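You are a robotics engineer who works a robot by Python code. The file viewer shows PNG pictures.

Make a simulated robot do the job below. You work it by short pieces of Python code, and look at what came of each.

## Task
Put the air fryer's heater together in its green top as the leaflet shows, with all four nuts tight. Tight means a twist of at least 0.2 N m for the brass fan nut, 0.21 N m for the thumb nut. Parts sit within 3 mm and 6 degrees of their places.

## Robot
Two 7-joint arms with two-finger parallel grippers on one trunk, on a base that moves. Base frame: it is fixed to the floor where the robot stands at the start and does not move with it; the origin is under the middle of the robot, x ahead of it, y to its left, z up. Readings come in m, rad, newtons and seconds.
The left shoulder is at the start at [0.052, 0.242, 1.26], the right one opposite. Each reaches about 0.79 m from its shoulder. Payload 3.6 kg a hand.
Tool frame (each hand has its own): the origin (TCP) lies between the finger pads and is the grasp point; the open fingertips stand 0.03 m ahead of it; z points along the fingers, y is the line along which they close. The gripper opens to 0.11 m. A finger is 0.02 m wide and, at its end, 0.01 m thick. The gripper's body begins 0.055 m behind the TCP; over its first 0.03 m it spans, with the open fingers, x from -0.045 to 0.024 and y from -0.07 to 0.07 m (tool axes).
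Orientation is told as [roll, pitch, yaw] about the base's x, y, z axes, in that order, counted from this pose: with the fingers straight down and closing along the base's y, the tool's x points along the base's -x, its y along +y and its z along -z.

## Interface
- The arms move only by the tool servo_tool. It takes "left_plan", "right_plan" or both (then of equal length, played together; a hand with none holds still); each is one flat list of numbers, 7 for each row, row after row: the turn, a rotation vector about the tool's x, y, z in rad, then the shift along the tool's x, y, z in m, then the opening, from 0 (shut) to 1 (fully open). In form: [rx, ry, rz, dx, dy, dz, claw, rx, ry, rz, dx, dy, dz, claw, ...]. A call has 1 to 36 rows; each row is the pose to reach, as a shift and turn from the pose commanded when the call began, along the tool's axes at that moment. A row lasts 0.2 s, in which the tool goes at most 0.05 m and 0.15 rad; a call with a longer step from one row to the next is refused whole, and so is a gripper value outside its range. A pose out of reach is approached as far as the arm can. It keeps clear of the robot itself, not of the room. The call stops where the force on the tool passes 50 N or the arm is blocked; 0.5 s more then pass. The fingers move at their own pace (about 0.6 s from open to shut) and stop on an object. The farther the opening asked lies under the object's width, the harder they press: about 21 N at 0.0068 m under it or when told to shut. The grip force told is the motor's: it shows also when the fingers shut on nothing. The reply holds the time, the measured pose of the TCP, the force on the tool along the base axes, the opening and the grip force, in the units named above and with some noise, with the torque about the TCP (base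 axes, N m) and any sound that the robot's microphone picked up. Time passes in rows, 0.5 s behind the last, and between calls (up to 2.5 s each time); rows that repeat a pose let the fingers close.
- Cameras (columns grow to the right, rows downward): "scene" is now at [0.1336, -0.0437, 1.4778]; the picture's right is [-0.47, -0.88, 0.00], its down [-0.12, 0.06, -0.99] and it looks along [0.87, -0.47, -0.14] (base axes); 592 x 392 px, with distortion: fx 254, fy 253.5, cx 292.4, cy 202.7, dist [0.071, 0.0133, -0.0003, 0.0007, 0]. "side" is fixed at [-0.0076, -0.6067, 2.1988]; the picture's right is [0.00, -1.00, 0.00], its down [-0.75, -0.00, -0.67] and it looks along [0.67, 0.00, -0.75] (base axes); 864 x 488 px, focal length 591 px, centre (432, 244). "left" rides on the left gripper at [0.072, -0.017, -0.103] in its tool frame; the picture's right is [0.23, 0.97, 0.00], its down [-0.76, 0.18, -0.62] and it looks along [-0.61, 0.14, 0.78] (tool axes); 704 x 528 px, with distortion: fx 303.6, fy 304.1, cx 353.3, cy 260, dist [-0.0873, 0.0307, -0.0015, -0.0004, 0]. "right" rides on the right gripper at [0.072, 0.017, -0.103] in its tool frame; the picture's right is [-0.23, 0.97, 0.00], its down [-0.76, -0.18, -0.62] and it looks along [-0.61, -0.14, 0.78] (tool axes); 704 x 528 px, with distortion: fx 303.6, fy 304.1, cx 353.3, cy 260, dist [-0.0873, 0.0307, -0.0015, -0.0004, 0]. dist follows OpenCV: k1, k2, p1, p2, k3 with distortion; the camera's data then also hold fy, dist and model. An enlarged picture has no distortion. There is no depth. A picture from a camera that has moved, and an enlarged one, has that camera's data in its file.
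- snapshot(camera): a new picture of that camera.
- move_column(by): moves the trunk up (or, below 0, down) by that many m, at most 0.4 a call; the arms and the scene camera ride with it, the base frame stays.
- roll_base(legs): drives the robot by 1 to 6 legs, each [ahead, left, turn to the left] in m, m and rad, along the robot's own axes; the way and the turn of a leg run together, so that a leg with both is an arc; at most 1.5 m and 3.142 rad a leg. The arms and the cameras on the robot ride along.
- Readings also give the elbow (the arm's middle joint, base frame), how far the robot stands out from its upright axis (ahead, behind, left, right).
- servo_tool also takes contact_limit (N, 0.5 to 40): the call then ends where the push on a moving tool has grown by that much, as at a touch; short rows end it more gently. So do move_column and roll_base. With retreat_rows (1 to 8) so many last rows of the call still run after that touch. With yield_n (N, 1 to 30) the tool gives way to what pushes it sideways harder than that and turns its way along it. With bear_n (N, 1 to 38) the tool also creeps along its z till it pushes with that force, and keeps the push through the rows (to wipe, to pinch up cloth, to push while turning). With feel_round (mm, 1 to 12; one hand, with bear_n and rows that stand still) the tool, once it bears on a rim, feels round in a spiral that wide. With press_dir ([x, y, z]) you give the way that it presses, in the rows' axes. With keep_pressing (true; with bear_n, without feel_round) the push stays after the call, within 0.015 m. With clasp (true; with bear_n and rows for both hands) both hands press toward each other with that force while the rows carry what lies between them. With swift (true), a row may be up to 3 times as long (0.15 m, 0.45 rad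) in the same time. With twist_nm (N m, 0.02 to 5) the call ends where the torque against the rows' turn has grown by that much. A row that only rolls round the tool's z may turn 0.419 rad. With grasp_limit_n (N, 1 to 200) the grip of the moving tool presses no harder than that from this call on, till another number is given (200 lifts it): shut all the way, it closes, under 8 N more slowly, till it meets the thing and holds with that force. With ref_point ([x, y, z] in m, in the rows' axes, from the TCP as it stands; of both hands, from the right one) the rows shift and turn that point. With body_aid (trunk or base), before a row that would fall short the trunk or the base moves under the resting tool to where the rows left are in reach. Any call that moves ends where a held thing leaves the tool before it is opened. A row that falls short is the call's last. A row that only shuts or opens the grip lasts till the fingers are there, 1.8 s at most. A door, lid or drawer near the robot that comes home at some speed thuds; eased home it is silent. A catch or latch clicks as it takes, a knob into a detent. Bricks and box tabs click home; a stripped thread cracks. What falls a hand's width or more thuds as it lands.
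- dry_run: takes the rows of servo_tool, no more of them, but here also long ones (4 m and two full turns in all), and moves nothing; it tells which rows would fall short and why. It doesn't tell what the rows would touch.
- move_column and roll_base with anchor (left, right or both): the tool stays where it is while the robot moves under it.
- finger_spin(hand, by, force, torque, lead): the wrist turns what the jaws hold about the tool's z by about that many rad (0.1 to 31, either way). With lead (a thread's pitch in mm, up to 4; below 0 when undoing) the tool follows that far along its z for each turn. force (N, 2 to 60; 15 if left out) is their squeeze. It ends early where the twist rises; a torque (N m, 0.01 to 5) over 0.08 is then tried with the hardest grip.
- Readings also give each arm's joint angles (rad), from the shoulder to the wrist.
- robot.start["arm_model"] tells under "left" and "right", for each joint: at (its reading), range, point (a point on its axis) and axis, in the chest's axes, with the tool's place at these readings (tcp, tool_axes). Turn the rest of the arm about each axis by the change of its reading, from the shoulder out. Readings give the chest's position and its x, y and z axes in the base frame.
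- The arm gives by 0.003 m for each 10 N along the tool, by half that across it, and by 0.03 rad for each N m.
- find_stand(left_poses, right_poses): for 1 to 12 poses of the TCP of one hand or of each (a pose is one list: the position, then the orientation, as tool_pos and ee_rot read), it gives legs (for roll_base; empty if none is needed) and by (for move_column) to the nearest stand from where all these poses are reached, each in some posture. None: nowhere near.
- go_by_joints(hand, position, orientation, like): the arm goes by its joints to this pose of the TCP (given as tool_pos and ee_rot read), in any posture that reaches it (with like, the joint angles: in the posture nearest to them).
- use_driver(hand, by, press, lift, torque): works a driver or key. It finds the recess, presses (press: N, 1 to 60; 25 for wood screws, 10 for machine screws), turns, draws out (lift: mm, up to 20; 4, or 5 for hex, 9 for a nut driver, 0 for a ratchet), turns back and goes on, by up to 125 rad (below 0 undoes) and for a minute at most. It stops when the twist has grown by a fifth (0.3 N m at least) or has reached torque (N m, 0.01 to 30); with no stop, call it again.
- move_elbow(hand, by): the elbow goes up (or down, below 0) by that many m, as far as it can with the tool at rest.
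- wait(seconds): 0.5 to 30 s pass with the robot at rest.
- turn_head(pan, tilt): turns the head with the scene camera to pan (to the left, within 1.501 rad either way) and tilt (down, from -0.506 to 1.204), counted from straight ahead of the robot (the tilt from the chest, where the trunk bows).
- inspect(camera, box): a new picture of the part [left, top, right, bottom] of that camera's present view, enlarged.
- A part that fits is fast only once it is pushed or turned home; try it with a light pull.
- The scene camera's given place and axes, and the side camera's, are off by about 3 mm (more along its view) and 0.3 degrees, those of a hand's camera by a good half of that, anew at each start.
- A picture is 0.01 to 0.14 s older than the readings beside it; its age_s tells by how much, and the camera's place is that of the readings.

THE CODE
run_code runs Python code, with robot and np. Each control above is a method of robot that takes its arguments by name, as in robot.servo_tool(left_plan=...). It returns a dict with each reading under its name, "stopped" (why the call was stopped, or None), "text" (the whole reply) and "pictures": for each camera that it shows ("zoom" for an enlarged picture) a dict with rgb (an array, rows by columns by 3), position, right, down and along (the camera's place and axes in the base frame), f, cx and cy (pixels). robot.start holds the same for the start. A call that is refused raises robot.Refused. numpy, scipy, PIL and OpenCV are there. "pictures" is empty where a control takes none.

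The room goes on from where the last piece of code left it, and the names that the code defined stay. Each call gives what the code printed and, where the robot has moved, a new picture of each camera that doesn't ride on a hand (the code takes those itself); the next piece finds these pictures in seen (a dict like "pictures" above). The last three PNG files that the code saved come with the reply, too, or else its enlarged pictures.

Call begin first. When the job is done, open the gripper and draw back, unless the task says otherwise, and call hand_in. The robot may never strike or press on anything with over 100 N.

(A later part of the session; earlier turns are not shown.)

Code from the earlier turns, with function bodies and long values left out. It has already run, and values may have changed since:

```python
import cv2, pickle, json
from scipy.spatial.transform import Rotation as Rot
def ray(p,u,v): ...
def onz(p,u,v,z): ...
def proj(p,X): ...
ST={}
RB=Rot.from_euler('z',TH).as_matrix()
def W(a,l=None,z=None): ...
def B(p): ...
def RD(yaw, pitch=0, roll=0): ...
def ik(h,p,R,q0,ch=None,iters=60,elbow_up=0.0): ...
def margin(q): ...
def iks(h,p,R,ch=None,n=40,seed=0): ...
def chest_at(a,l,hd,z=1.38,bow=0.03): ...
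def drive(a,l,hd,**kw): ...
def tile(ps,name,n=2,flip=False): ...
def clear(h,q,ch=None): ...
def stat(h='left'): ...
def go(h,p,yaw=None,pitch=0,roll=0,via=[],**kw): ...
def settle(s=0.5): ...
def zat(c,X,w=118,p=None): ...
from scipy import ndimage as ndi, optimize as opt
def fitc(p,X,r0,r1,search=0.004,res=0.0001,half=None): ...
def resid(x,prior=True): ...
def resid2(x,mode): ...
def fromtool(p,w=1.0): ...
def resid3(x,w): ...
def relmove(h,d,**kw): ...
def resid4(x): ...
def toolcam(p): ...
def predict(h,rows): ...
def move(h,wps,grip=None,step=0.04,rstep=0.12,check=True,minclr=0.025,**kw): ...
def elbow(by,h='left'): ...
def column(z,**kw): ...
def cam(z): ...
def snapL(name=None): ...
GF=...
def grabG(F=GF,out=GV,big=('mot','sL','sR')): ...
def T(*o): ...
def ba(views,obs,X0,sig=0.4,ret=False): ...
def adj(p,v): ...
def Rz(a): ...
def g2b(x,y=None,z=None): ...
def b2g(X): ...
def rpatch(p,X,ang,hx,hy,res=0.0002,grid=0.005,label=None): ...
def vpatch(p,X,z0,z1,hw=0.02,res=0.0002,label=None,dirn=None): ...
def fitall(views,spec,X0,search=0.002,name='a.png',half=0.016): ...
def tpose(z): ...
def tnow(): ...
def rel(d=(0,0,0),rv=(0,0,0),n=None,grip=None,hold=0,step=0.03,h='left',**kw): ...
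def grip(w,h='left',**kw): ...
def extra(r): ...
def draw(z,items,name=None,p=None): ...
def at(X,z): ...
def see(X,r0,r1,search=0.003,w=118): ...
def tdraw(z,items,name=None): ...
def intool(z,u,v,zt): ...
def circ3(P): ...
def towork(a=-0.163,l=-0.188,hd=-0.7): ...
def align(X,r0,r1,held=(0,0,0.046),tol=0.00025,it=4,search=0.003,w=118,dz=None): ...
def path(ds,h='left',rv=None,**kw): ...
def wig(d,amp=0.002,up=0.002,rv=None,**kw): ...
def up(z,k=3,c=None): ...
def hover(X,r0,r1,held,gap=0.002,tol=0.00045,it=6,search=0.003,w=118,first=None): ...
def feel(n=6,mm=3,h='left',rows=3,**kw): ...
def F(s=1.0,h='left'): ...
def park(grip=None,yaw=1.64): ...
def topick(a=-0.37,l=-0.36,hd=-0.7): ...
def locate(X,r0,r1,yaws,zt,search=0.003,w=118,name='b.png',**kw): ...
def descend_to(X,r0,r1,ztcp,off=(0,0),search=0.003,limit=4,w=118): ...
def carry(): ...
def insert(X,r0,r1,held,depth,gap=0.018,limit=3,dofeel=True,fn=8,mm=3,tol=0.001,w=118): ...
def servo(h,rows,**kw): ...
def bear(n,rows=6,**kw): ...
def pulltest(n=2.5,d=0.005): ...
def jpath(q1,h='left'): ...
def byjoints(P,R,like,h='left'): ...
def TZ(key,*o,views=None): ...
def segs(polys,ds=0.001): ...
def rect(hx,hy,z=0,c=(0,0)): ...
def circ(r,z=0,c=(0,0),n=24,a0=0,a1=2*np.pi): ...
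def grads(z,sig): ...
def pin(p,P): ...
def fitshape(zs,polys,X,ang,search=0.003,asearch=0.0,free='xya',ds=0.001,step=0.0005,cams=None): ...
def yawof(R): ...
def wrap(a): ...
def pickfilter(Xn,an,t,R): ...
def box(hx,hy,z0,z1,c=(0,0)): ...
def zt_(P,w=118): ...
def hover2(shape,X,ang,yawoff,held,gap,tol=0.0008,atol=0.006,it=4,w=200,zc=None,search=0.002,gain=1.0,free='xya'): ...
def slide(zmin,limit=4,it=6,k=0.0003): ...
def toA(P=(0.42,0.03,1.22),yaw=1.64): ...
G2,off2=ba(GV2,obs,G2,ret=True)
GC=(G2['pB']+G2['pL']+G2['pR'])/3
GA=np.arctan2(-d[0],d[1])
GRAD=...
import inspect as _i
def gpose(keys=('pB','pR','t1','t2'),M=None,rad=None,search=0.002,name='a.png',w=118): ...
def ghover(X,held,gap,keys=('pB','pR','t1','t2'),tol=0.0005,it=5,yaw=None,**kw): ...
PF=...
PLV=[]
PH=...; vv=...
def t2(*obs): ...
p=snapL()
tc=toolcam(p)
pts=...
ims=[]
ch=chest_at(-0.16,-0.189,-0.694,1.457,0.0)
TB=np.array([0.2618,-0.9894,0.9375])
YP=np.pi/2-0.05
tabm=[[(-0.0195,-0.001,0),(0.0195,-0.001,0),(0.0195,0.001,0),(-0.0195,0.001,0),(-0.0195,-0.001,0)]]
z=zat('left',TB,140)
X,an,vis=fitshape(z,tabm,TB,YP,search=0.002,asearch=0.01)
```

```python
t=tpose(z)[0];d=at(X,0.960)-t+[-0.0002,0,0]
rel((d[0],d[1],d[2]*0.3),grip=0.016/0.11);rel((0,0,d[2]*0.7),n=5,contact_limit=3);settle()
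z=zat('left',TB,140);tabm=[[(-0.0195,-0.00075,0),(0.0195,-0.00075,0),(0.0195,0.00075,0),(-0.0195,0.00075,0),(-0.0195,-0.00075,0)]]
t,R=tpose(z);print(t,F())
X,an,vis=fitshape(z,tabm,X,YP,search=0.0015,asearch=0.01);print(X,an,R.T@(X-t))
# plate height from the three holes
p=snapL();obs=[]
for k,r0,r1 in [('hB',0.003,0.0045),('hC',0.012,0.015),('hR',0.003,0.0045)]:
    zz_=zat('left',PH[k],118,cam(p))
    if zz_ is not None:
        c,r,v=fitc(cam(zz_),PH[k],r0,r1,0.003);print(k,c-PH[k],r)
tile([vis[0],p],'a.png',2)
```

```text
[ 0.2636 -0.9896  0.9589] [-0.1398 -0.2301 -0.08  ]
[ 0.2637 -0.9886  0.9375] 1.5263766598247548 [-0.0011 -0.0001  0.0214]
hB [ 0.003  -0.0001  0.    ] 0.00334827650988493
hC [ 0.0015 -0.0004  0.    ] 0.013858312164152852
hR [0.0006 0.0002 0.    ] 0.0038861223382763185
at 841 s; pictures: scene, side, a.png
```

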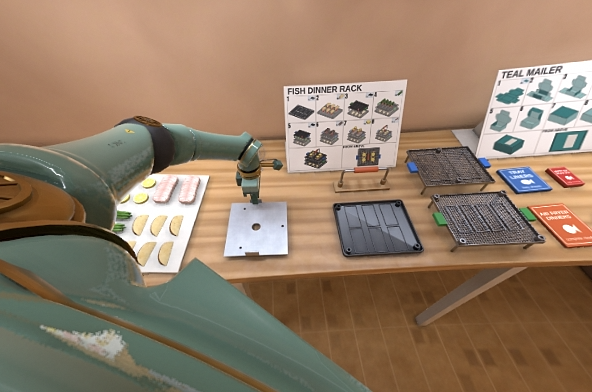

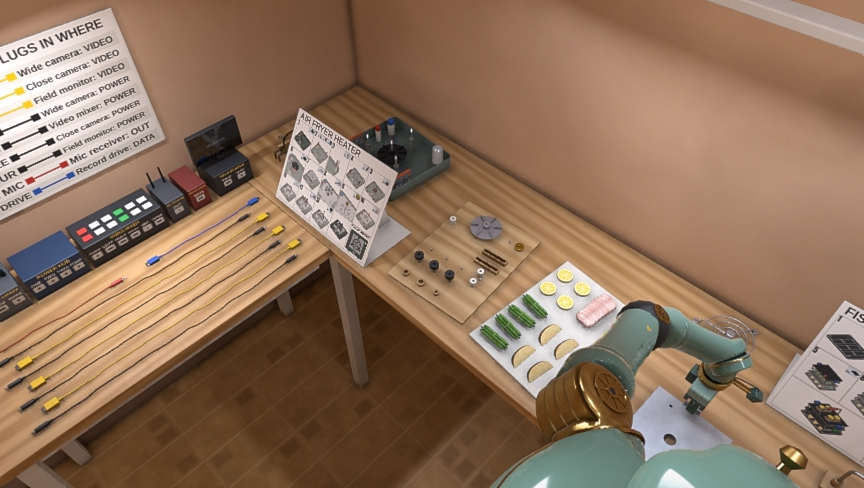

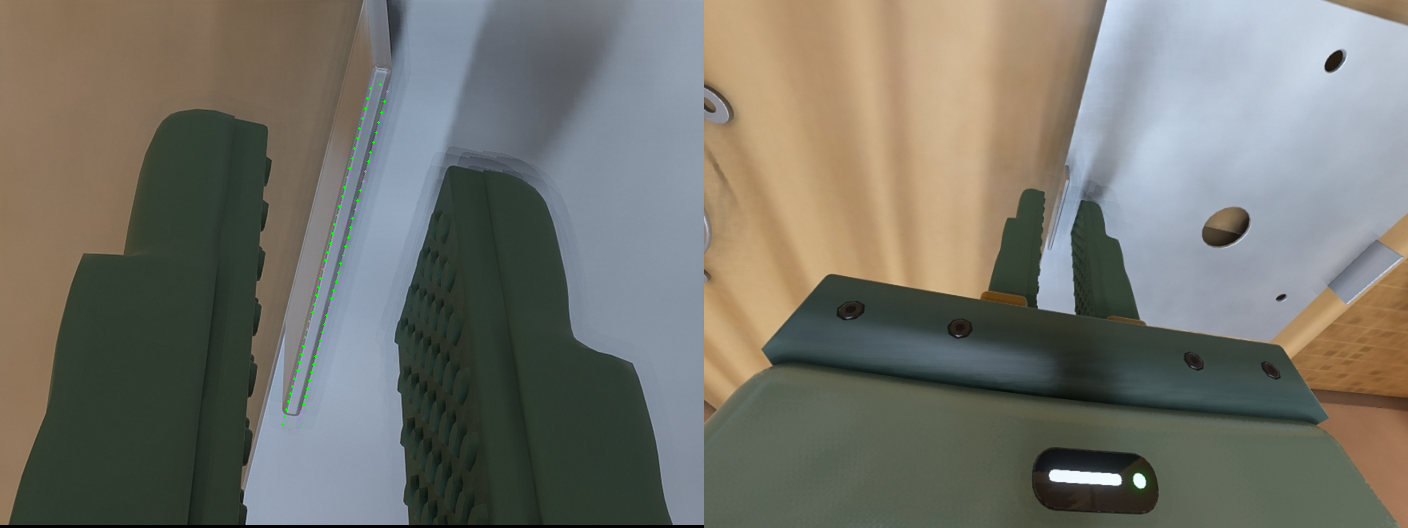

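```python
r=rel((0,0,-0.008),n=8,contact_limit=2.0);f0=F();print(f0,tnow()[0])
if r['stopped']: rel((0,0,0.0007))
r0=settle(1.5);M0=np.array(r0['left_moment']);f0=np.array(r0['left_mean force'])@RB
grip(0,grasp_limit_n=200);settle();stat();pP0=snapL()
rel((0,0,0.012),n=6);r=settle(1.5);print(np.array(r['left_mean force'])@RB-f0,(np.array(r['left_moment'])-M0)@RB);stat()
p=snapL();tile([pP0,p],'a.png',2)
zat('scene',PH['hC'],110)
```

```text
[-0.0694 -0.2459  0.33  ] [ 0.2636 -0.9902  0.9509]
left B [ 0.2627 -0.9893  0.951 ] rpy [0.003 0.003 1.523] F [0.4 0.1 1.4] w 0.0014 gf 20.5 q [ 0.96  0.77 -1.61  0.8  -1.86  1.08 -1.19] clr [0.714 0.714 0.803 0.923] chz 1.4578
[ 0.1158  0.1105 -2.1   ] [-0.0122 -0.219   0.01  ]
left B [ 0.2635 -0.989   0.9627] rpy [-0.002  0.002  1.521] F [-0.7 -0.5 -1.6] w 0.0015 gf 21.1 q [ 0.99  0.81 -1.62  0.88 -1.88  1.1  -1.15] clr [0.706 0.706 0.802 0.923] chz 1.4577
at 850 s; pictures: scene, side, a.png
```

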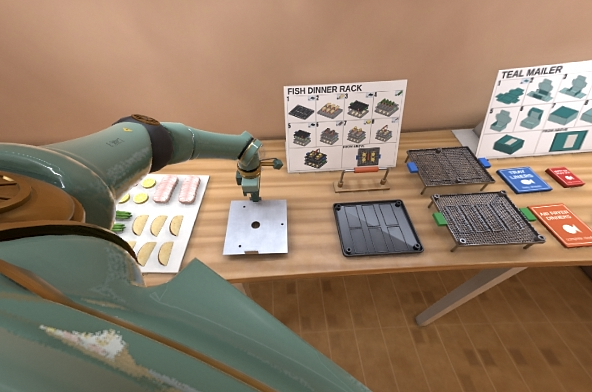

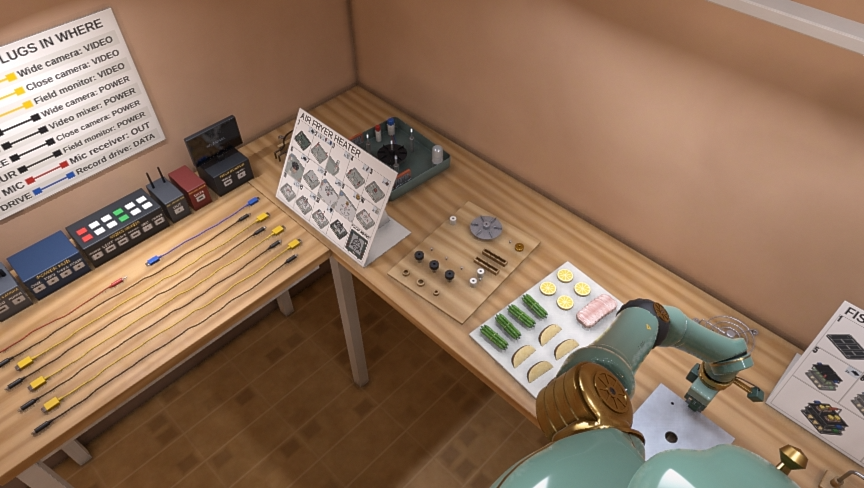

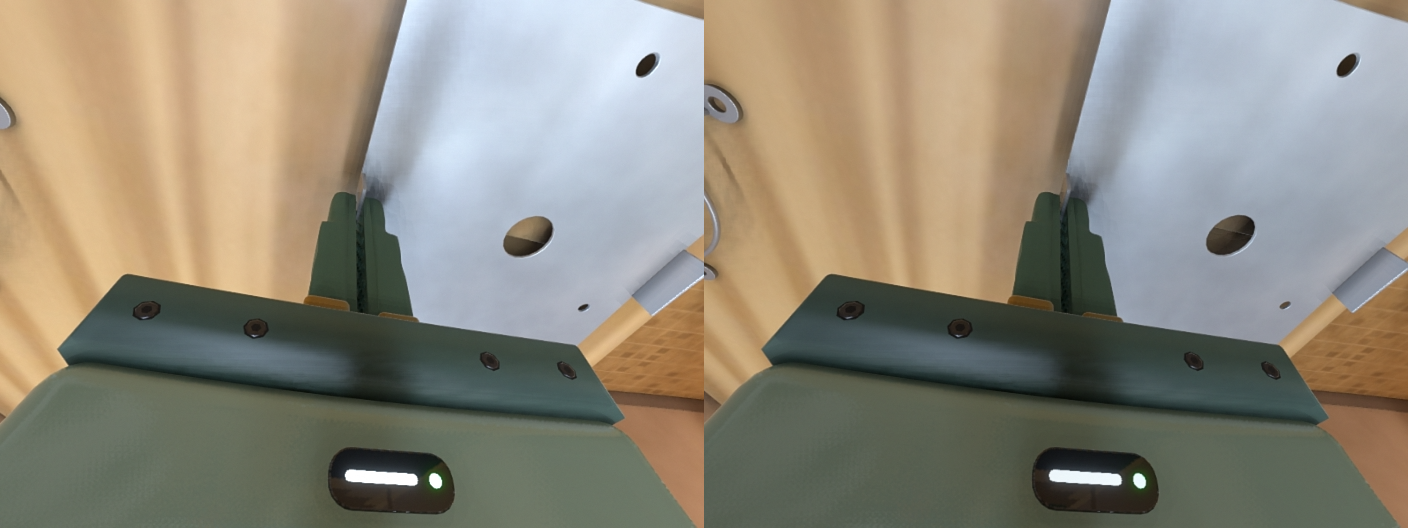

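```python
PM={'hB':np.array([0.08455,0,0]),'hC':np.zeros(3),'hR':np.array([-0.04228,-0.07322,0]),'hL':np.array([-0.04228,0.07322,0])}
PRAD={'hB':(0.003,0.0042),'hR':(0.003,0.0042),'hL':(0.003,0.0042),'hC':(0.013,0.0148)}
RP0=np.diag([1.,-1,-1])   # plate axes in the tool frame
PX=np.array([0.004,0.0975,0.032,0,0,0.])
def ppose(name='b.png',search=0.003):
    global PX
    p=snapL();obs=[];vis=[]
    def Pt(x,P): return x[:3]+Rot.from_rotvec(x[3:]).as_matrix()@RP0@P
    for k in ('hB','hC','hR'):
        z=zt_(Pt(PX,PM[k]),118);t,R=tpose(z);X=t+R@Pt(PX,PM[k])
        c,r,v=fitc(cam(z),X,*PRAD[k],search);obs.append((k,toolcam(z),proj(cam(z),W(c))[0]))
        v=cv2.resize(v,(260,260));cv2.putText(v,'%s %.1f'%(k,r*1000),(2,14),0,0.5,(255,255,0),1);vis.append(v)
    def f(x):
        tab=Pt(x,np.array([-0.005,0.0975,0.009]))
        return np.r_[np.concatenate([(pin(tc,Pt(x,PM[k])[None])[0]-uv)/1.5 for k,tc,uv in obs]),tab[1]/0.0004,(tab[2]-0.0225)/0.001,x[4]/0.01,x[5]/0.005]
    s=opt.least_squares(f,PX,x_scale=0.001);PX=s.x
    print('ppose',(PX*1000).round(1),'res',s.fun.round(1))
    if name: tile(vis,name,3)
    return PX
ppose()
rel((0,0,0.03),n=10);settle(2);ppose();settle(5);ppose();stat()
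```

```text
ppose [ 3.7 98.3 34.2 13.3 -5.1 -0.3] res [ 0.1 -0.9 -0.7  1.2 -0.4  0.   2.4  1.4 -0.5 -0.1]
ppose [ 3.8 98.2 34.2 22.7 -4.4  0.2] res [ 0.1 -0.6 -1.   0.7 -0.1  0.1  2.3  0.4 -0.4  0. ]
ppose [ 3.7 98.3 34.3 22.1 -4.3  0. ] res [ 0.2 -0.7 -1.1  0.8 -0.1  0.1  2.6  0.6 -0.4  0. ]
left B [ 0.2636 -0.9893  0.9931] rpy [0.001 0.002 1.521] F [ 0.5 -0.8 -2.4] w 0.0015 gf 21.1 q [ 1.05  0.89 -1.64  1.02 -1.93  1.15 -1.1 ] clr [0.691 0.691 0.801 0.922] chz 1.4577
at 859 s; pictures: scene, side, b.png
```

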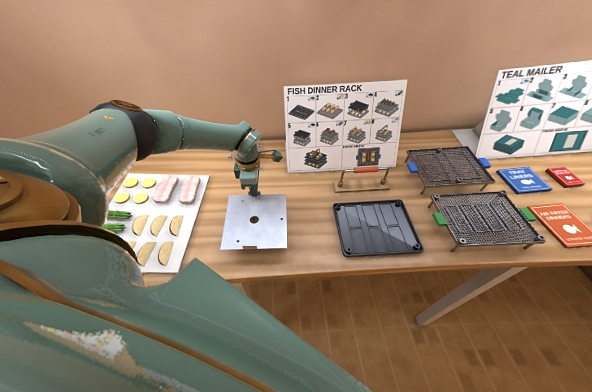

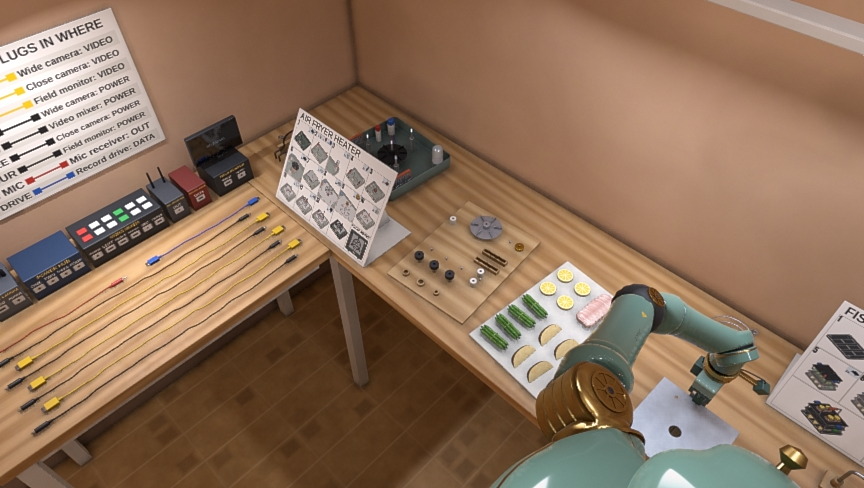

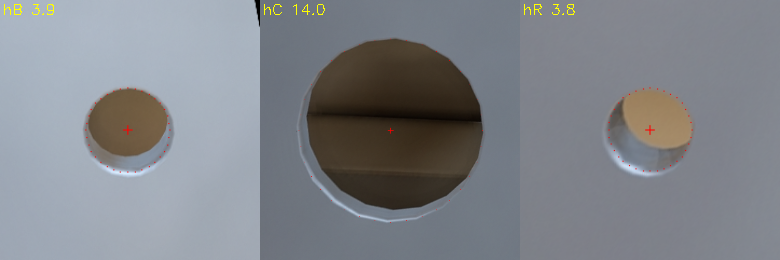

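```python
go('left',(0.235,-1.03,1.09),YP,via=[(W(0.2636,-0.9893,1.05),None)],step=0.012);settle();ppose(None)
drive(-0.37,-0.72,-0.7);settle();ppose(None);stat()
drive(-0.37,-0.37,-0.7);settle();ppose(None);stat()
```

```text
ppose [ 3.8 98.2 34.2 22.1 -5.   0.6] res [ 0.2 -0.7 -1.   0.8 -0.1  0.1  2.3  0.6 -0.5  0.1]
drive None [-0.3695 -0.718  -0.703 ]
ppose [ 3.8 98.2 34.3 22.4 -5.   0. ] res [ 0.2 -0.7 -1.   0.8 -0.1  0.1  2.4  0.5 -0.5  0. ]
left B [ 0.2446 -0.7011  1.0888] rpy [0.002 0.003 1.503] F [-0.6  0.3 -2.8] w 0.0015 gf 20.8 q [ 1.28  1.01 -1.71  1.41 -2.06  1.37 -0.9 ] clr [0.376 0.376 0.514 0.633] chz 1.4556
drive None [-0.371  -0.3657 -0.7   ]
ppose [ 3.8 98.2 34.5 16.8 -2.9  0.2] res [ 0.1 -0.8 -0.6  1.2 -0.3  0.   2.2  1.3 -0.3  0. ]
left B [ 0.2428 -0.3487  1.0886] rpy [0.001 0.003 1.501] F [-0.1 -1.1 -1.9] w 0.0015 gf 21.1 q [ 1.28  1.01 -1.71  1.41 -2.06  1.37 -0.9 ] clr [0.176 0.145 0.165 0.283] chz 1.4567
at 870 s; pictures: scene, side, 1626_zoom.png, 1628_zoom.png, 1630_zoom.png
```

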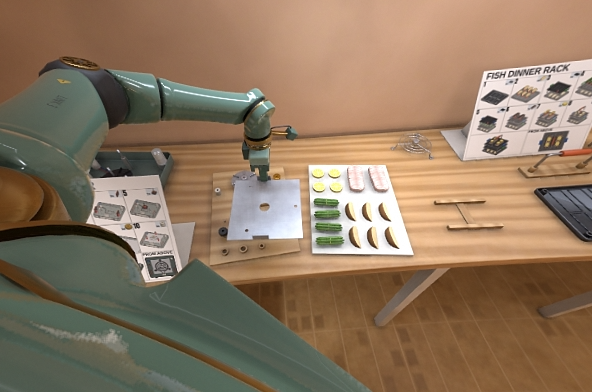

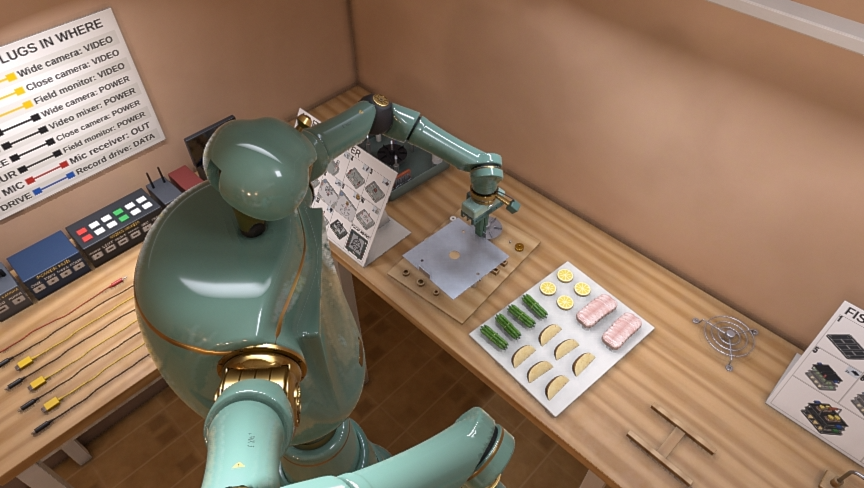

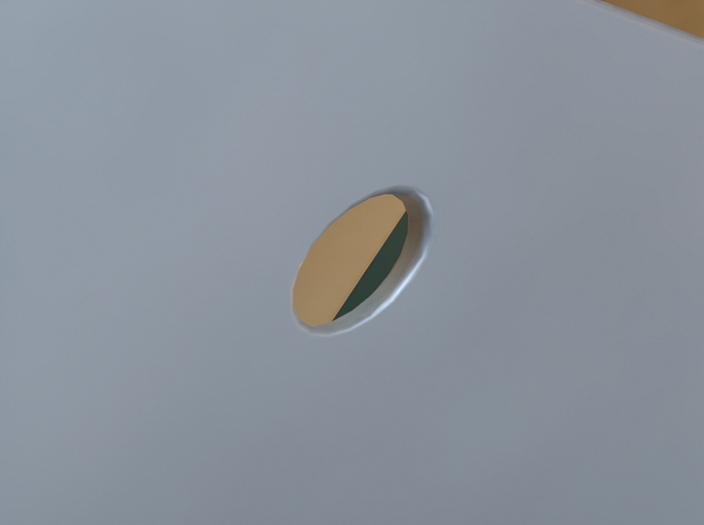

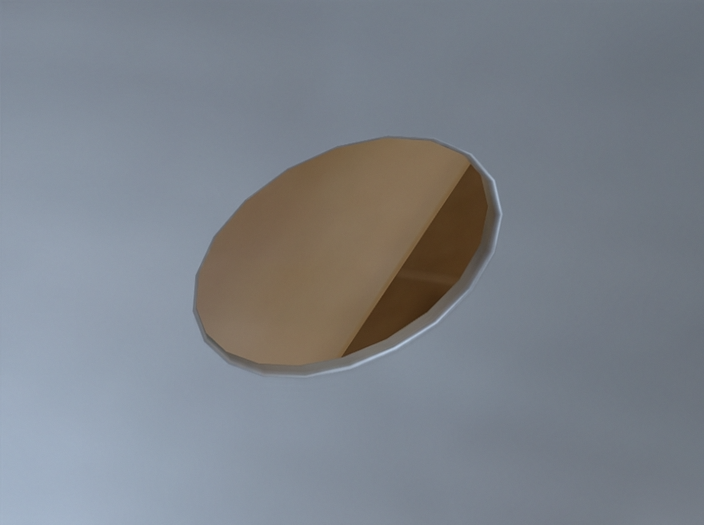

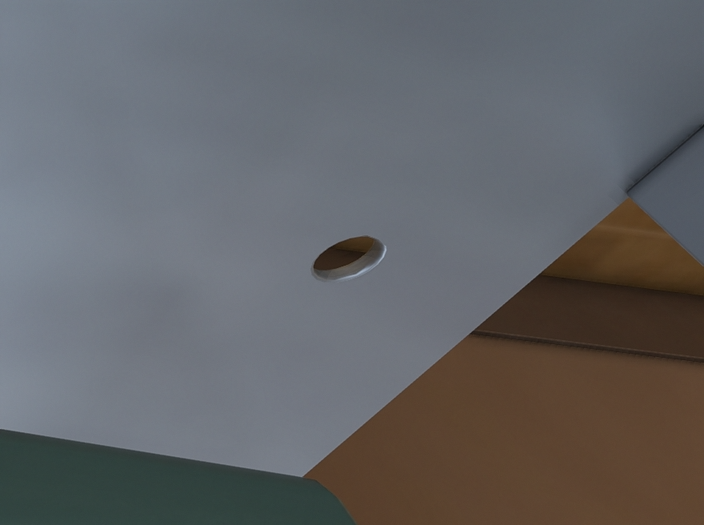

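```python
YQ=np.pi+GA
go('left',(0.20,-0.34,1.12),YQ,step=0.012,rstep=0.05);settle();ppose(None);stat()
towork();ppose(None);stat()
p=snapL();tile([p],'a.png',1)
```

```text
ppose [ 3.7 98.4 34.6 18.7 -4.3  0.5] res [ 0.1 -0.9 -0.9  1.2 -0.3  0.1  2.6  1.3 -0.4  0.1]
left B [ 0.2001 -0.3402  1.1211] rpy [-0.003 -0.004  3.057] F [ 0.2  0.6 -1.4] w 0.0015 gf 21.3 q [ 1.19  1.13 -1.52  1.68 -2.22  1.54  0.74] clr [0.179 0.149 0.151 0.225] chz 1.4567
drive None [-0.189  -0.2102 -0.695 ]
drive None [-0.1658 -0.1922 -0.7   ]
ppose [ 3.8 98.5 34.7 18.3 -5.7  1.4] res [ 0.1 -1.  -1.   1.3 -0.2  0.   2.8  1.3 -0.6  0.3]
left B [ 0.4062 -0.165   1.1215] rpy [-0.003 -0.004  3.059] F [ 0.3 -0.7 -2.3] w 0.0015 gf 20.5 q [ 1.19  1.13 -1.52  1.68 -2.22  1.54  0.74] clr [0.182 0.189 0.153 0.278] chz 1.4562
at 882 s; pictures: scene, side, a.png
```

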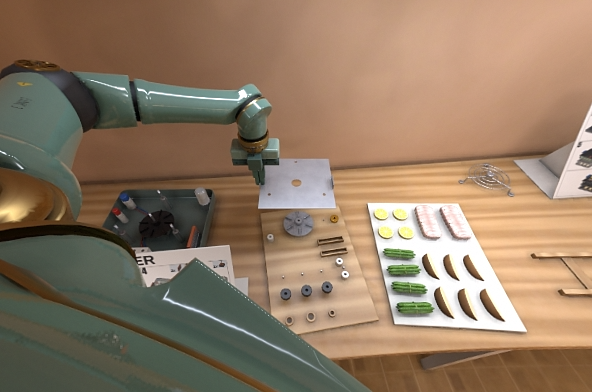

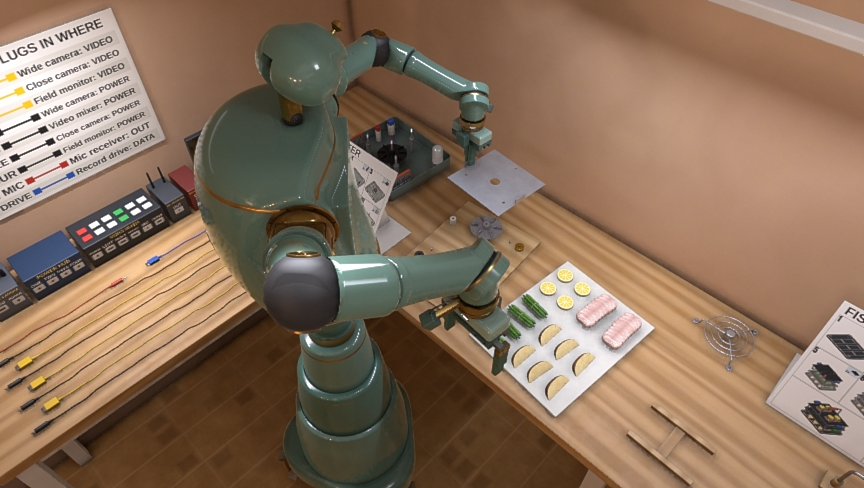

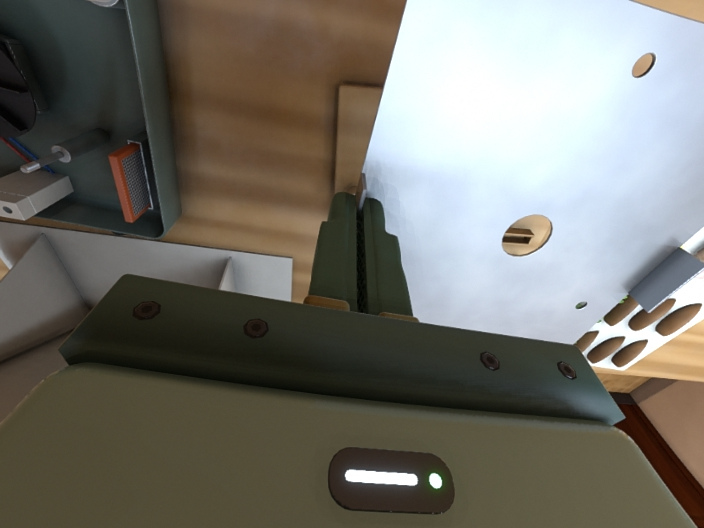

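```python
go('left',at(g2b(-0.004,-0.035,0),1.07),YQ,via=[(W(0.40,0.0,1.10),None)],step=0.02);settle();stat()
p=snapL();draw(p,[('c',G2[k],0.003) for k in G2]+[('c',at(GF['red'],0.97),0.009),('c',at(GF['blue'],0.97),0.009)],'b.png')
t,R=gpose(('pB','pL','sh'),search=0.004)
```

```text
left B [0.3999 0.1346 1.067 ] rpy [0.002 0.004 3.061] F [ 0.4 -0.6 -1.8] w 0.0015 gf 21.0 q [ 0.87  1.68 -1.65  1.59 -1.73  0.91  0.24] clr [0.223 0.157 0.128 0.259] chz 1.4562
gpose res [ 0.2  0.1 -0.2 -0.1] dx [-0.4   1.62 -0.62 -0.07 -0.03  1.84]
at 887 s; pictures: scene, side, b.png, a.png
```

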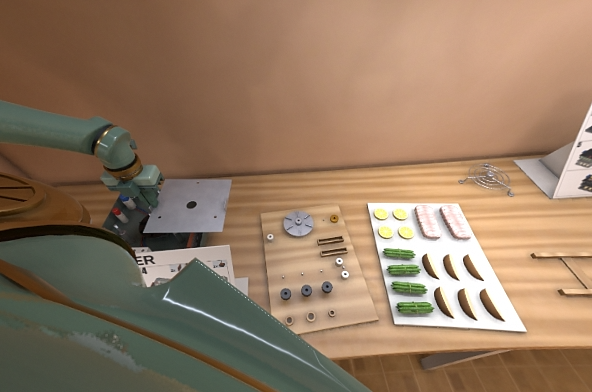

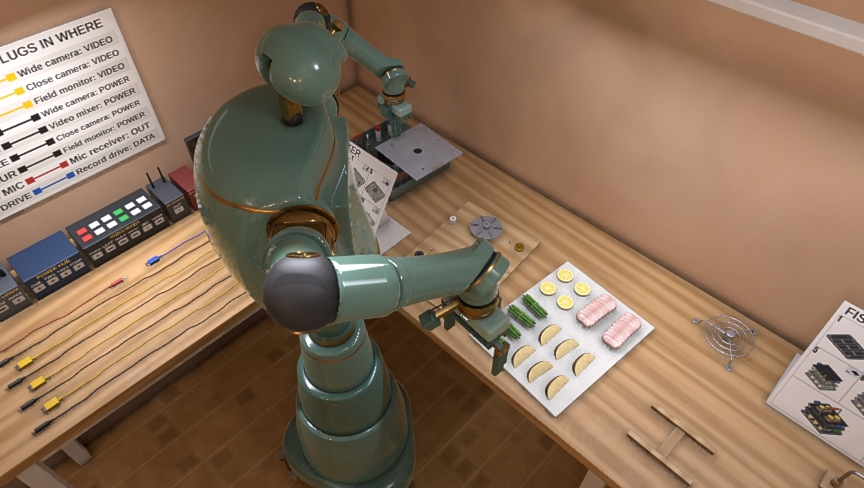

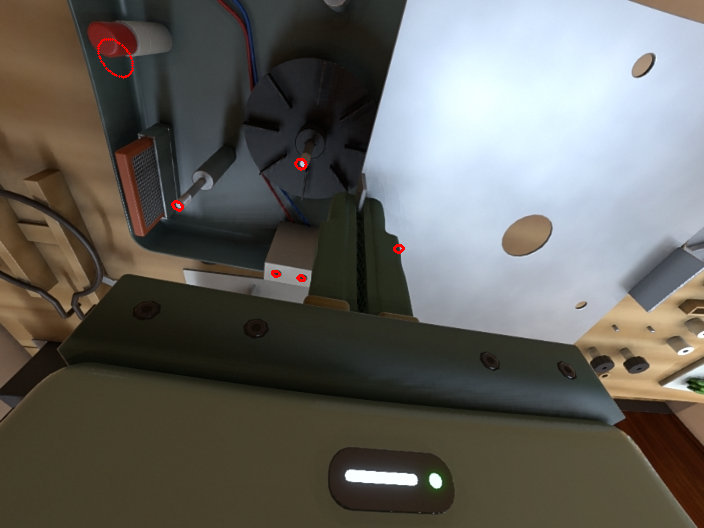

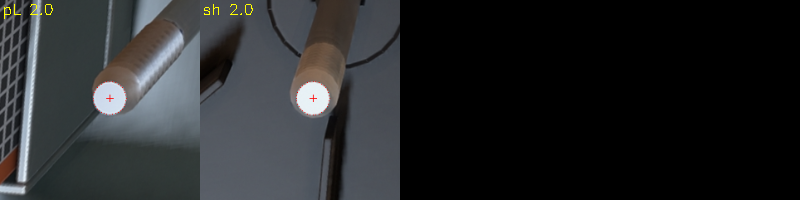

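```python
def trays(Xest,keys,r0,r1,w=118):
    t,R=gpose(keys,search=0.003,name=None)
    z=zat('left',Xest,w);c,r,v=fitc(cam(z),Xest,r0,r1,0.004);uv=proj(cam(z),W(c))[0]
    o,d=ray(toolcam(z),*uv);return t+R@o,R@d/np.linalg.norm(d),v,r,z
def rtri(rs):
    A=sum(np.eye(3)-np.outer(d,d) for o,d,*_ in rs);b=sum((np.eye(3)-np.outer(d,d))@o for o,d,*_ in rs);X=np.linalg.solve(A,b)
    return X,[round(np.linalg.norm(np.cross(X-o,d))*1000,2) for o,d,*_ in rs]
Xr=B(onz(cam(p),107,40,0.97));print(Xr,b2g(Xr))
z=zat('left',Xr,118);tile([z],'b.png',1)
```

```text
[0.4502 0.2818 0.97  ] [0.0358 0.1173 0.97  ]
at 887 s; pictures: b.png
```

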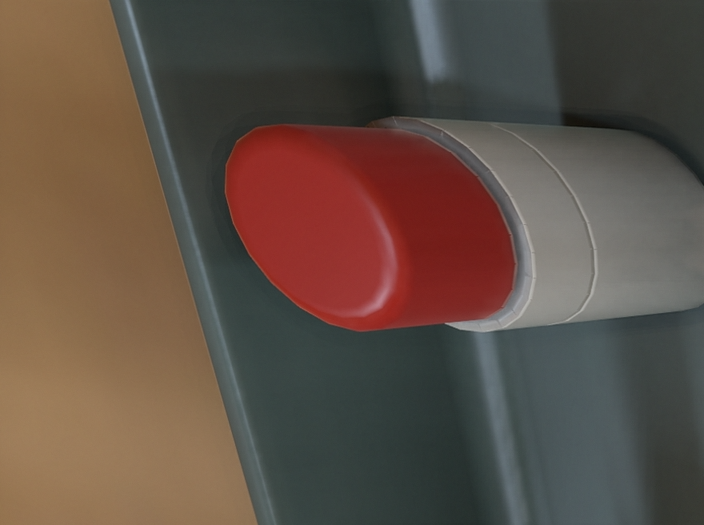

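```python
rs=[trays(Xr,('pL','sh','t2'),0.007,0.0095)]
go('left',at(g2b(0.02,-0.015,0),1.075),YQ,step=0.02);rs.append(trays(Xr,('pL','sh','t2'),0.007,0.0095))
go('left',at(g2b(-0.004,0.055,0),1.06),YQ,step=0.02);rs.append(trays(Xr,('pL',),0.007,0.0095))
Xr2,e=rtri(rs);print(Xr2,b2g(Xr2),e,[r[3] for r in rs])
tile([r[2] for r in rs],'a.png',3);tile([snapL()],'b.png',1);stat()
```

```text
gpose res [ 0.3 -0.3 -0.5 -0.1  0.2  0.6] dx [-0.22  1.58 -0.25 -0.25  0.27  2.3 ]
gpose res [ 0.3 -0.5 -0.7  0.   0.4  0.6] dx [ 0.1   0.7  -0.52 -0.37  0.23  2.41]
gpose res [-0.  0.] dx [-0.39  0.61  0.02  0.01  0.01 -0.01]
[0.4495 0.2861 0.9687] [0.0347 0.1214 0.9687] [np.float64(0.14), np.float64(0.08), np.float64(0.2)] [np.float64(0.007783487948937518), np.float64(0.007808353460459497), np.float64(0.007781189493546882)]
left B [0.4054 0.221  1.0612] rpy [-0.001 -0.001  3.06 ] F [ 0.2 -0.4 -1.6] w 0.0015 gf 20.9 q [ 0.83  1.7  -1.74  1.35 -1.38  0.84 -0.15] clr [0.226 0.158 0.133 0.265] chz 1.4567
at 891 s; pictures: scene, side, a.png, b.png
```

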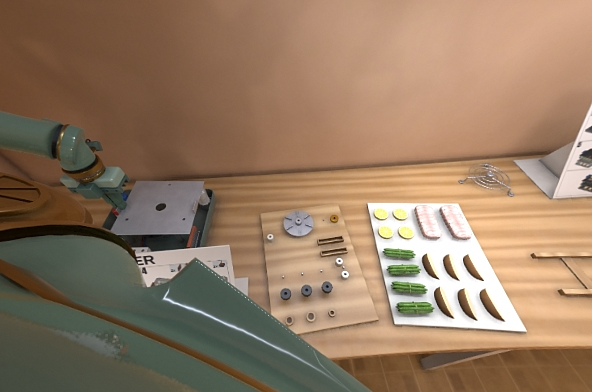

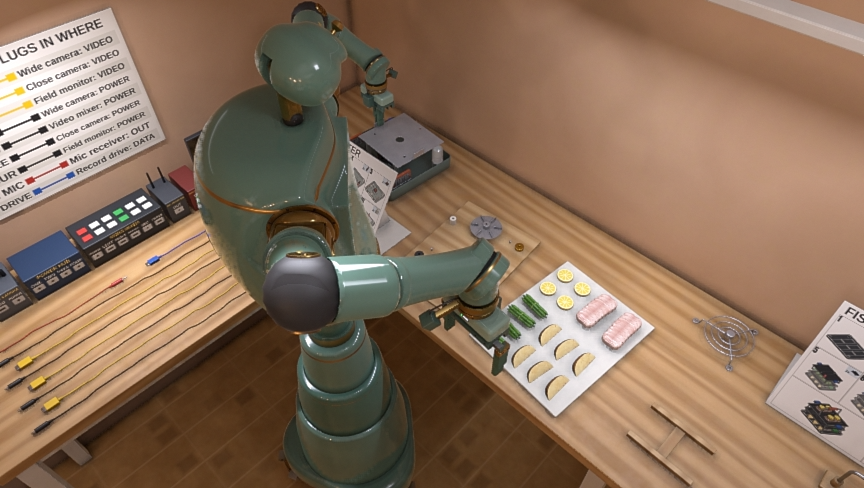

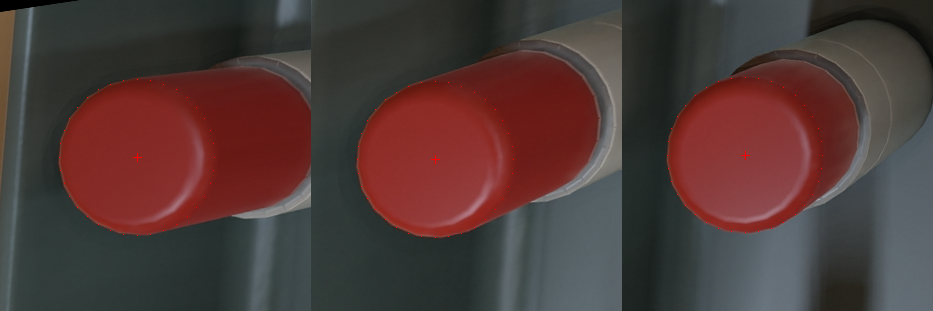

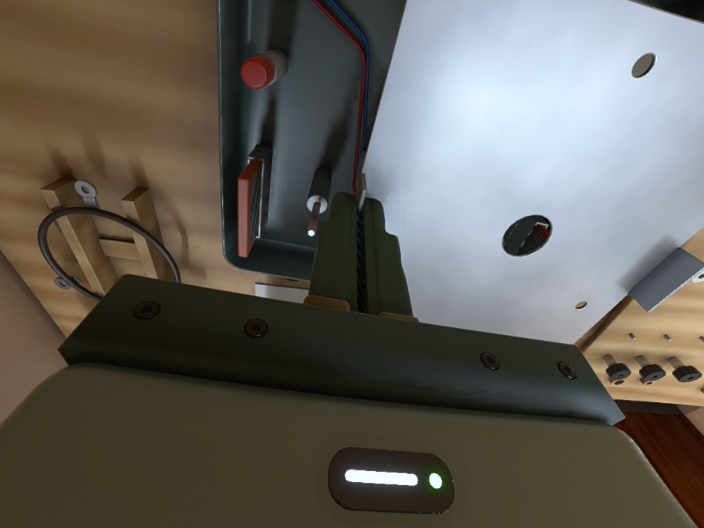

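```python
G2['red']=Xr2;GRAD['red']=(0.0075,0.0081)
ppose('c.png')
def pstate(keys,name='a.png'):
    t,R=gpose(keys,name=name);Rp=R@Rot.from_rotvec(PX[3:]).as_matrix()@RP0;c=t+R@PX[:3]
    e={k:c+Rp@PM['h'+k[1]]-G2[k] for k in ('pB','pL','pR')}
    print({k:(v*1000).round(1) for k,v in e.items()});return t,R,c,Rp
def pcorr(t,R,c,Rp,zc,yo=0.0):
    Q=Rz(GA+yo)@Rp.T;tn=at(GC,zc)-Q@(c-t);return tn-t,Rot.from_matrix(Q).as_rotvec()
t,R,c,Rp=pstate(('red','pL'));d,rv=pcorr(t,R,c,Rp,1.012,-0.002);print(d,rv)
rel((d[0],d[1],0),rv=rv,n=4);rel((0,0,d[2]),n=3,contact_limit=2)
t,R,c,Rp=pstate(('red',));d,rv=pcorr(t,R,c,Rp,1.006,-0.002);print(d,rv);stat()
tile([zt_(PX[:3],118),snapL()],'b.png',2)
```

```text
ppose [ 3.6 98.1 34.4 18.7 -2.  -0.9] res [ 0.1 -0.7 -0.6  1.  -0.3  0.1  2.1  1.1 -0.2 -0.2]
gpose res [-0.   0.1  0.  -0.1] dx [-0.63  0.73 -0.28  0.01  0.01  0.37]
{'pB': array([ -3.8, -43.2,  25.2]), 'pL': array([ -3.8, -43.9,  26.6]), 'pR': array([ -3.2, -43.5,  23.7])}
[ 0.0042  0.0442 -0.0165] [-0.0196 -0.0001 -0.0059]
gpose res [ 0. -0.] dx [ 0.2  -0.42 -0.   -0.01 -0.   -0.02]
{'pB': array([-0.5, -2.1, 11.3]), 'pL': array([ 0.2, -1.7, 11.8]), 'pR': array([-0.5, -1.2, 11.7])}
[-0.0003  0.0017 -0.0071] [-0.001  -0.0058  0.0032]
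left B [0.409  0.2652 1.0454] rpy [ 0.019 -0.004  3.052] F [-0.9 -0.1 -1.2] w 0.0015 gf 20.9 q [ 0.82  1.63 -1.86  1.12 -1.07  0.83 -0.47] clr [0.21  0.151 0.134 0.271] chz 1.4567
at 894 s; pictures: scene, side, c.png, a.png, b.png
```

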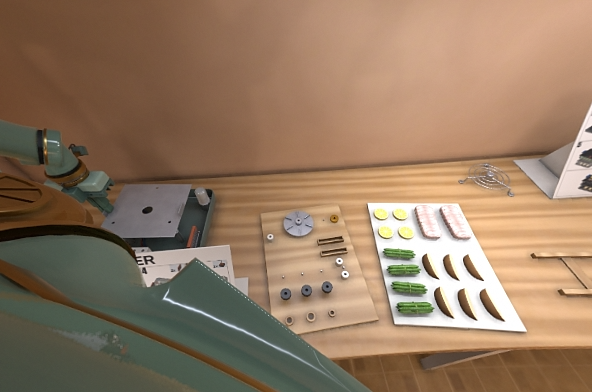

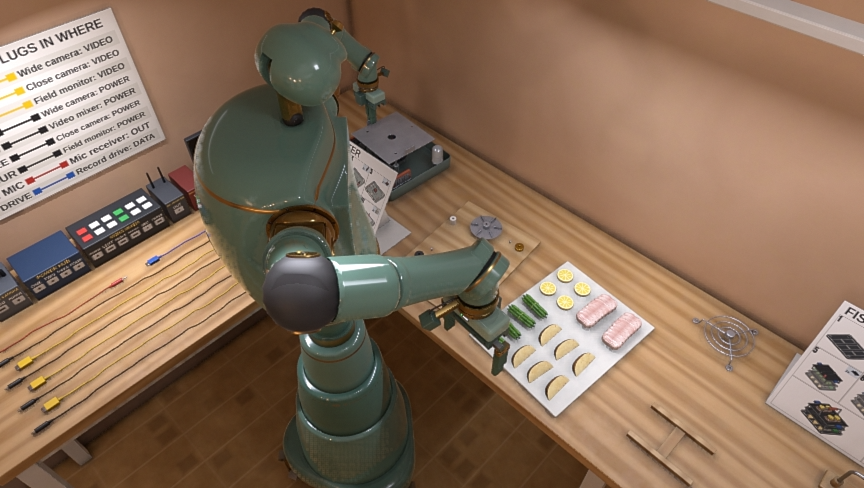

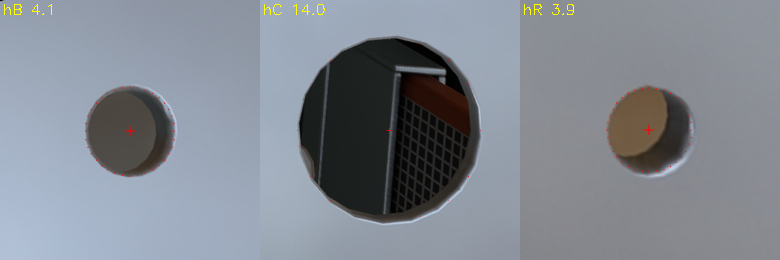

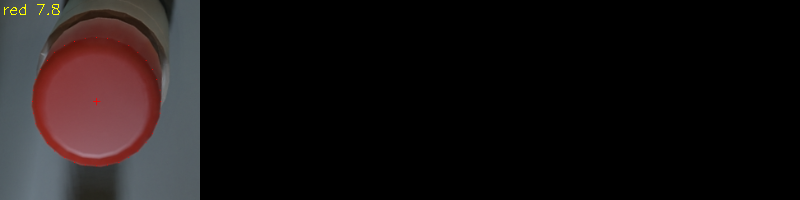

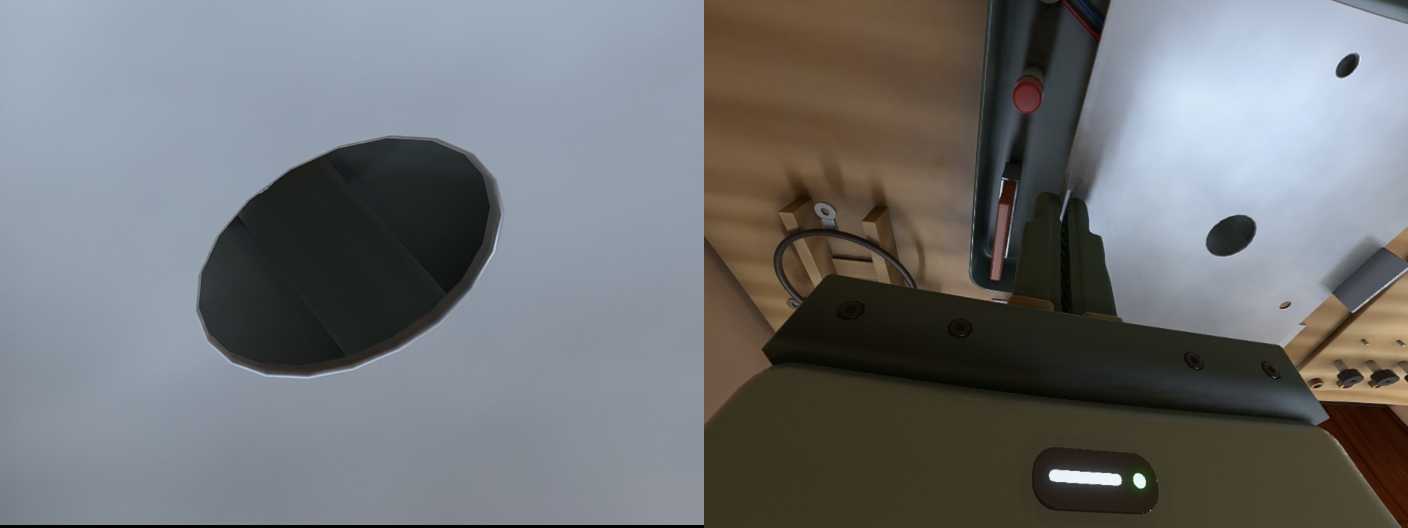

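```python
rel((d[0],d[1],d[2]),rv=rv*[1,0.7,1],n=4,contact_limit=2)
t,R,c,Rp=pstate(('red','sh'));d,rv=pcorr(t,R,c,Rp,1.006,0);print(d,rv)
def Pt(P): return PX[:3]+Rot.from_rotvec(PX[3:]).as_matrix()@RP0@P
tile([zt_(Pt(PM[k]),118) for k in ('hB','hC','hR')],'b.png',2);print(F())
```

```text
gpose res [ 0.   0.1 -0.  -0.2] dx [-0.95  0.09 -0.63  0.13  0.03  0.95]
{'pB': array([-0.5, -0.2,  3.5]), 'pL': array([0.2, 0.1, 3.1]), 'pR': array([-0.4,  0.6,  3.8])}
[-0.0003 -0.0003  0.0016] [ 0.0046 -0.0028  0.0046]
[ 0.0651  0.0621 -2.03  ]
at 897 s; pictures: scene, side, a.png, b.png
```

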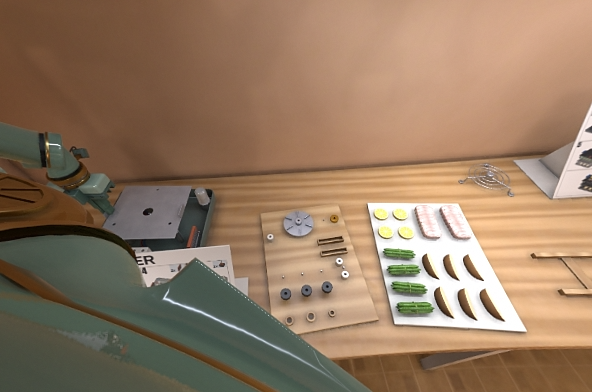

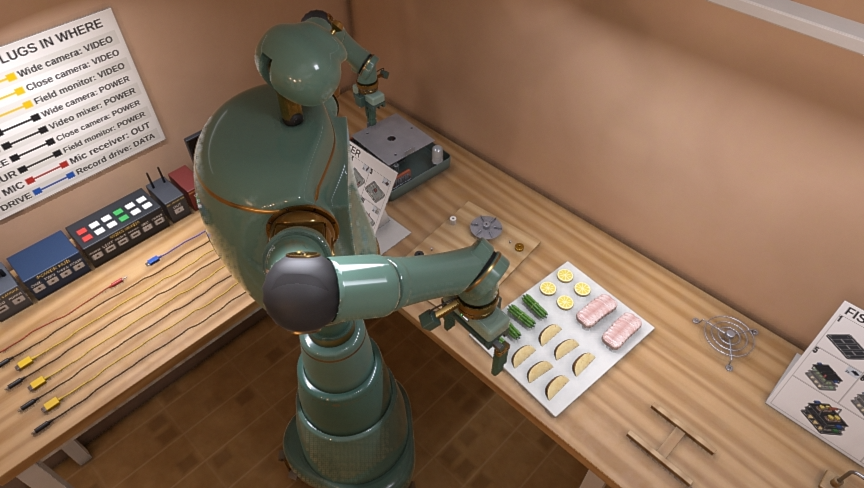

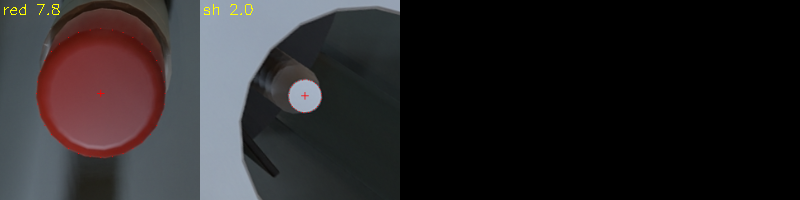

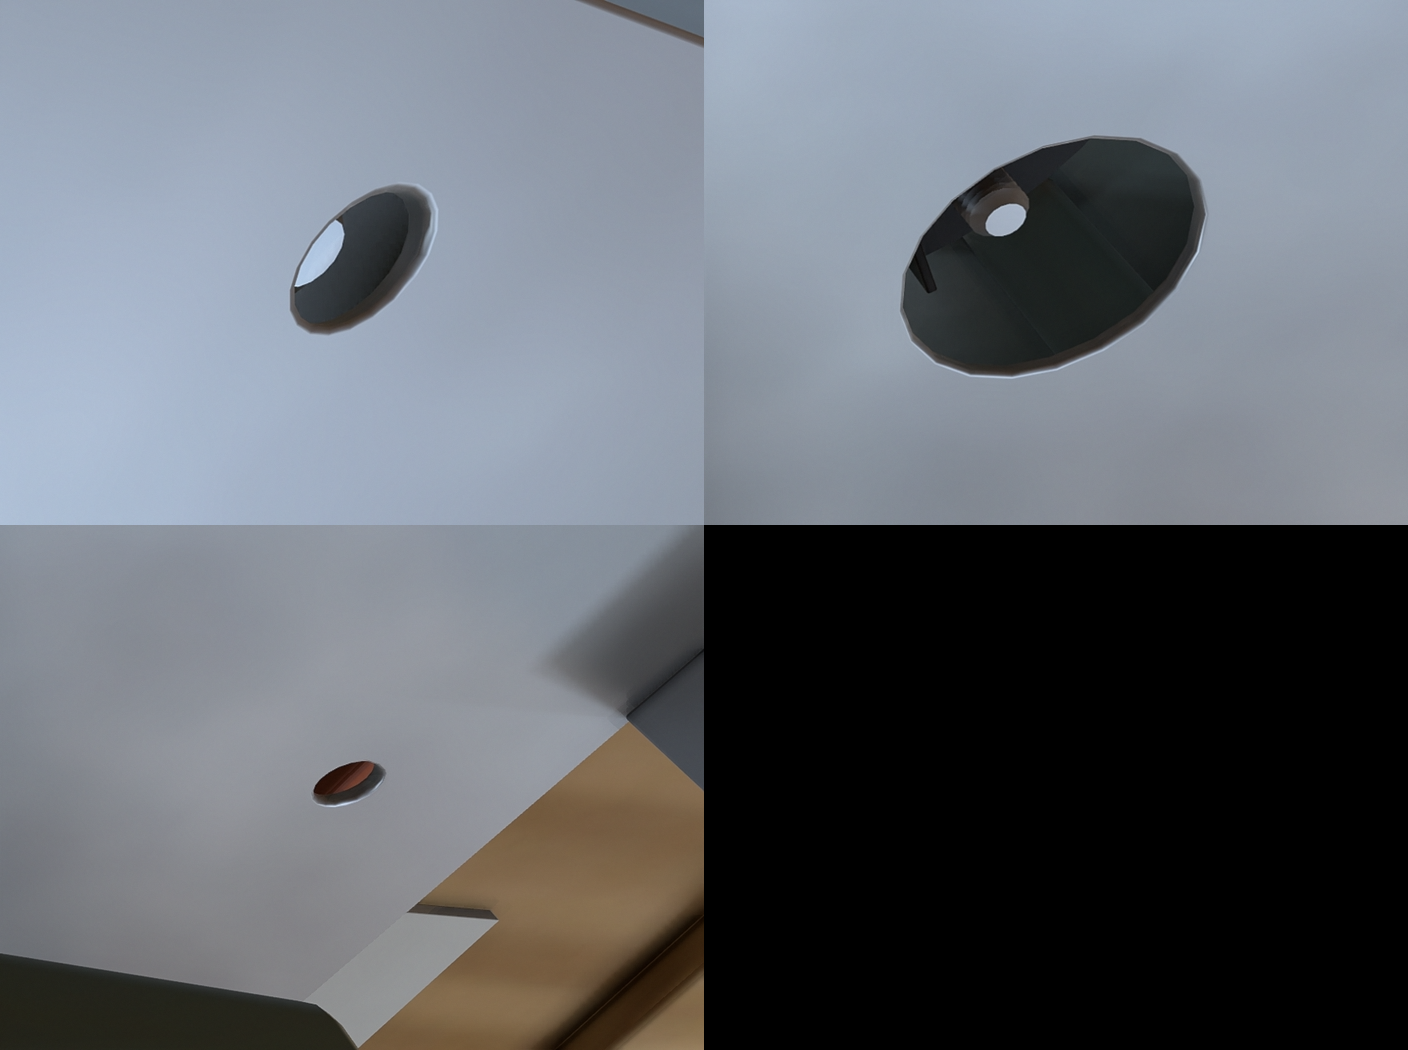

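```python
r=rel((0.0001,0,-0.009),rv=(0,0,0.002),n=12,contact_limit=2);print(extra(r))
r=settle(1);print(np.array(r['left_mean force'])@RB,(np.array(r['left_moment'])-M0)@RB,tnow()[0])
tile([zt_(Pt(PM[k]),118) for k in ('hB','hC','hR')]+[snapL()],'b.png',2)
```

```text
["left joints allow a turn about the tool's z of: [2.443, -3.491]"]
[-0.1124  0.0309 -2.13  ] [0.2275 0.0513 0.04  ] [0.4095 0.2671 1.0298]
at 901 s; pictures: scene, side, b.png
```

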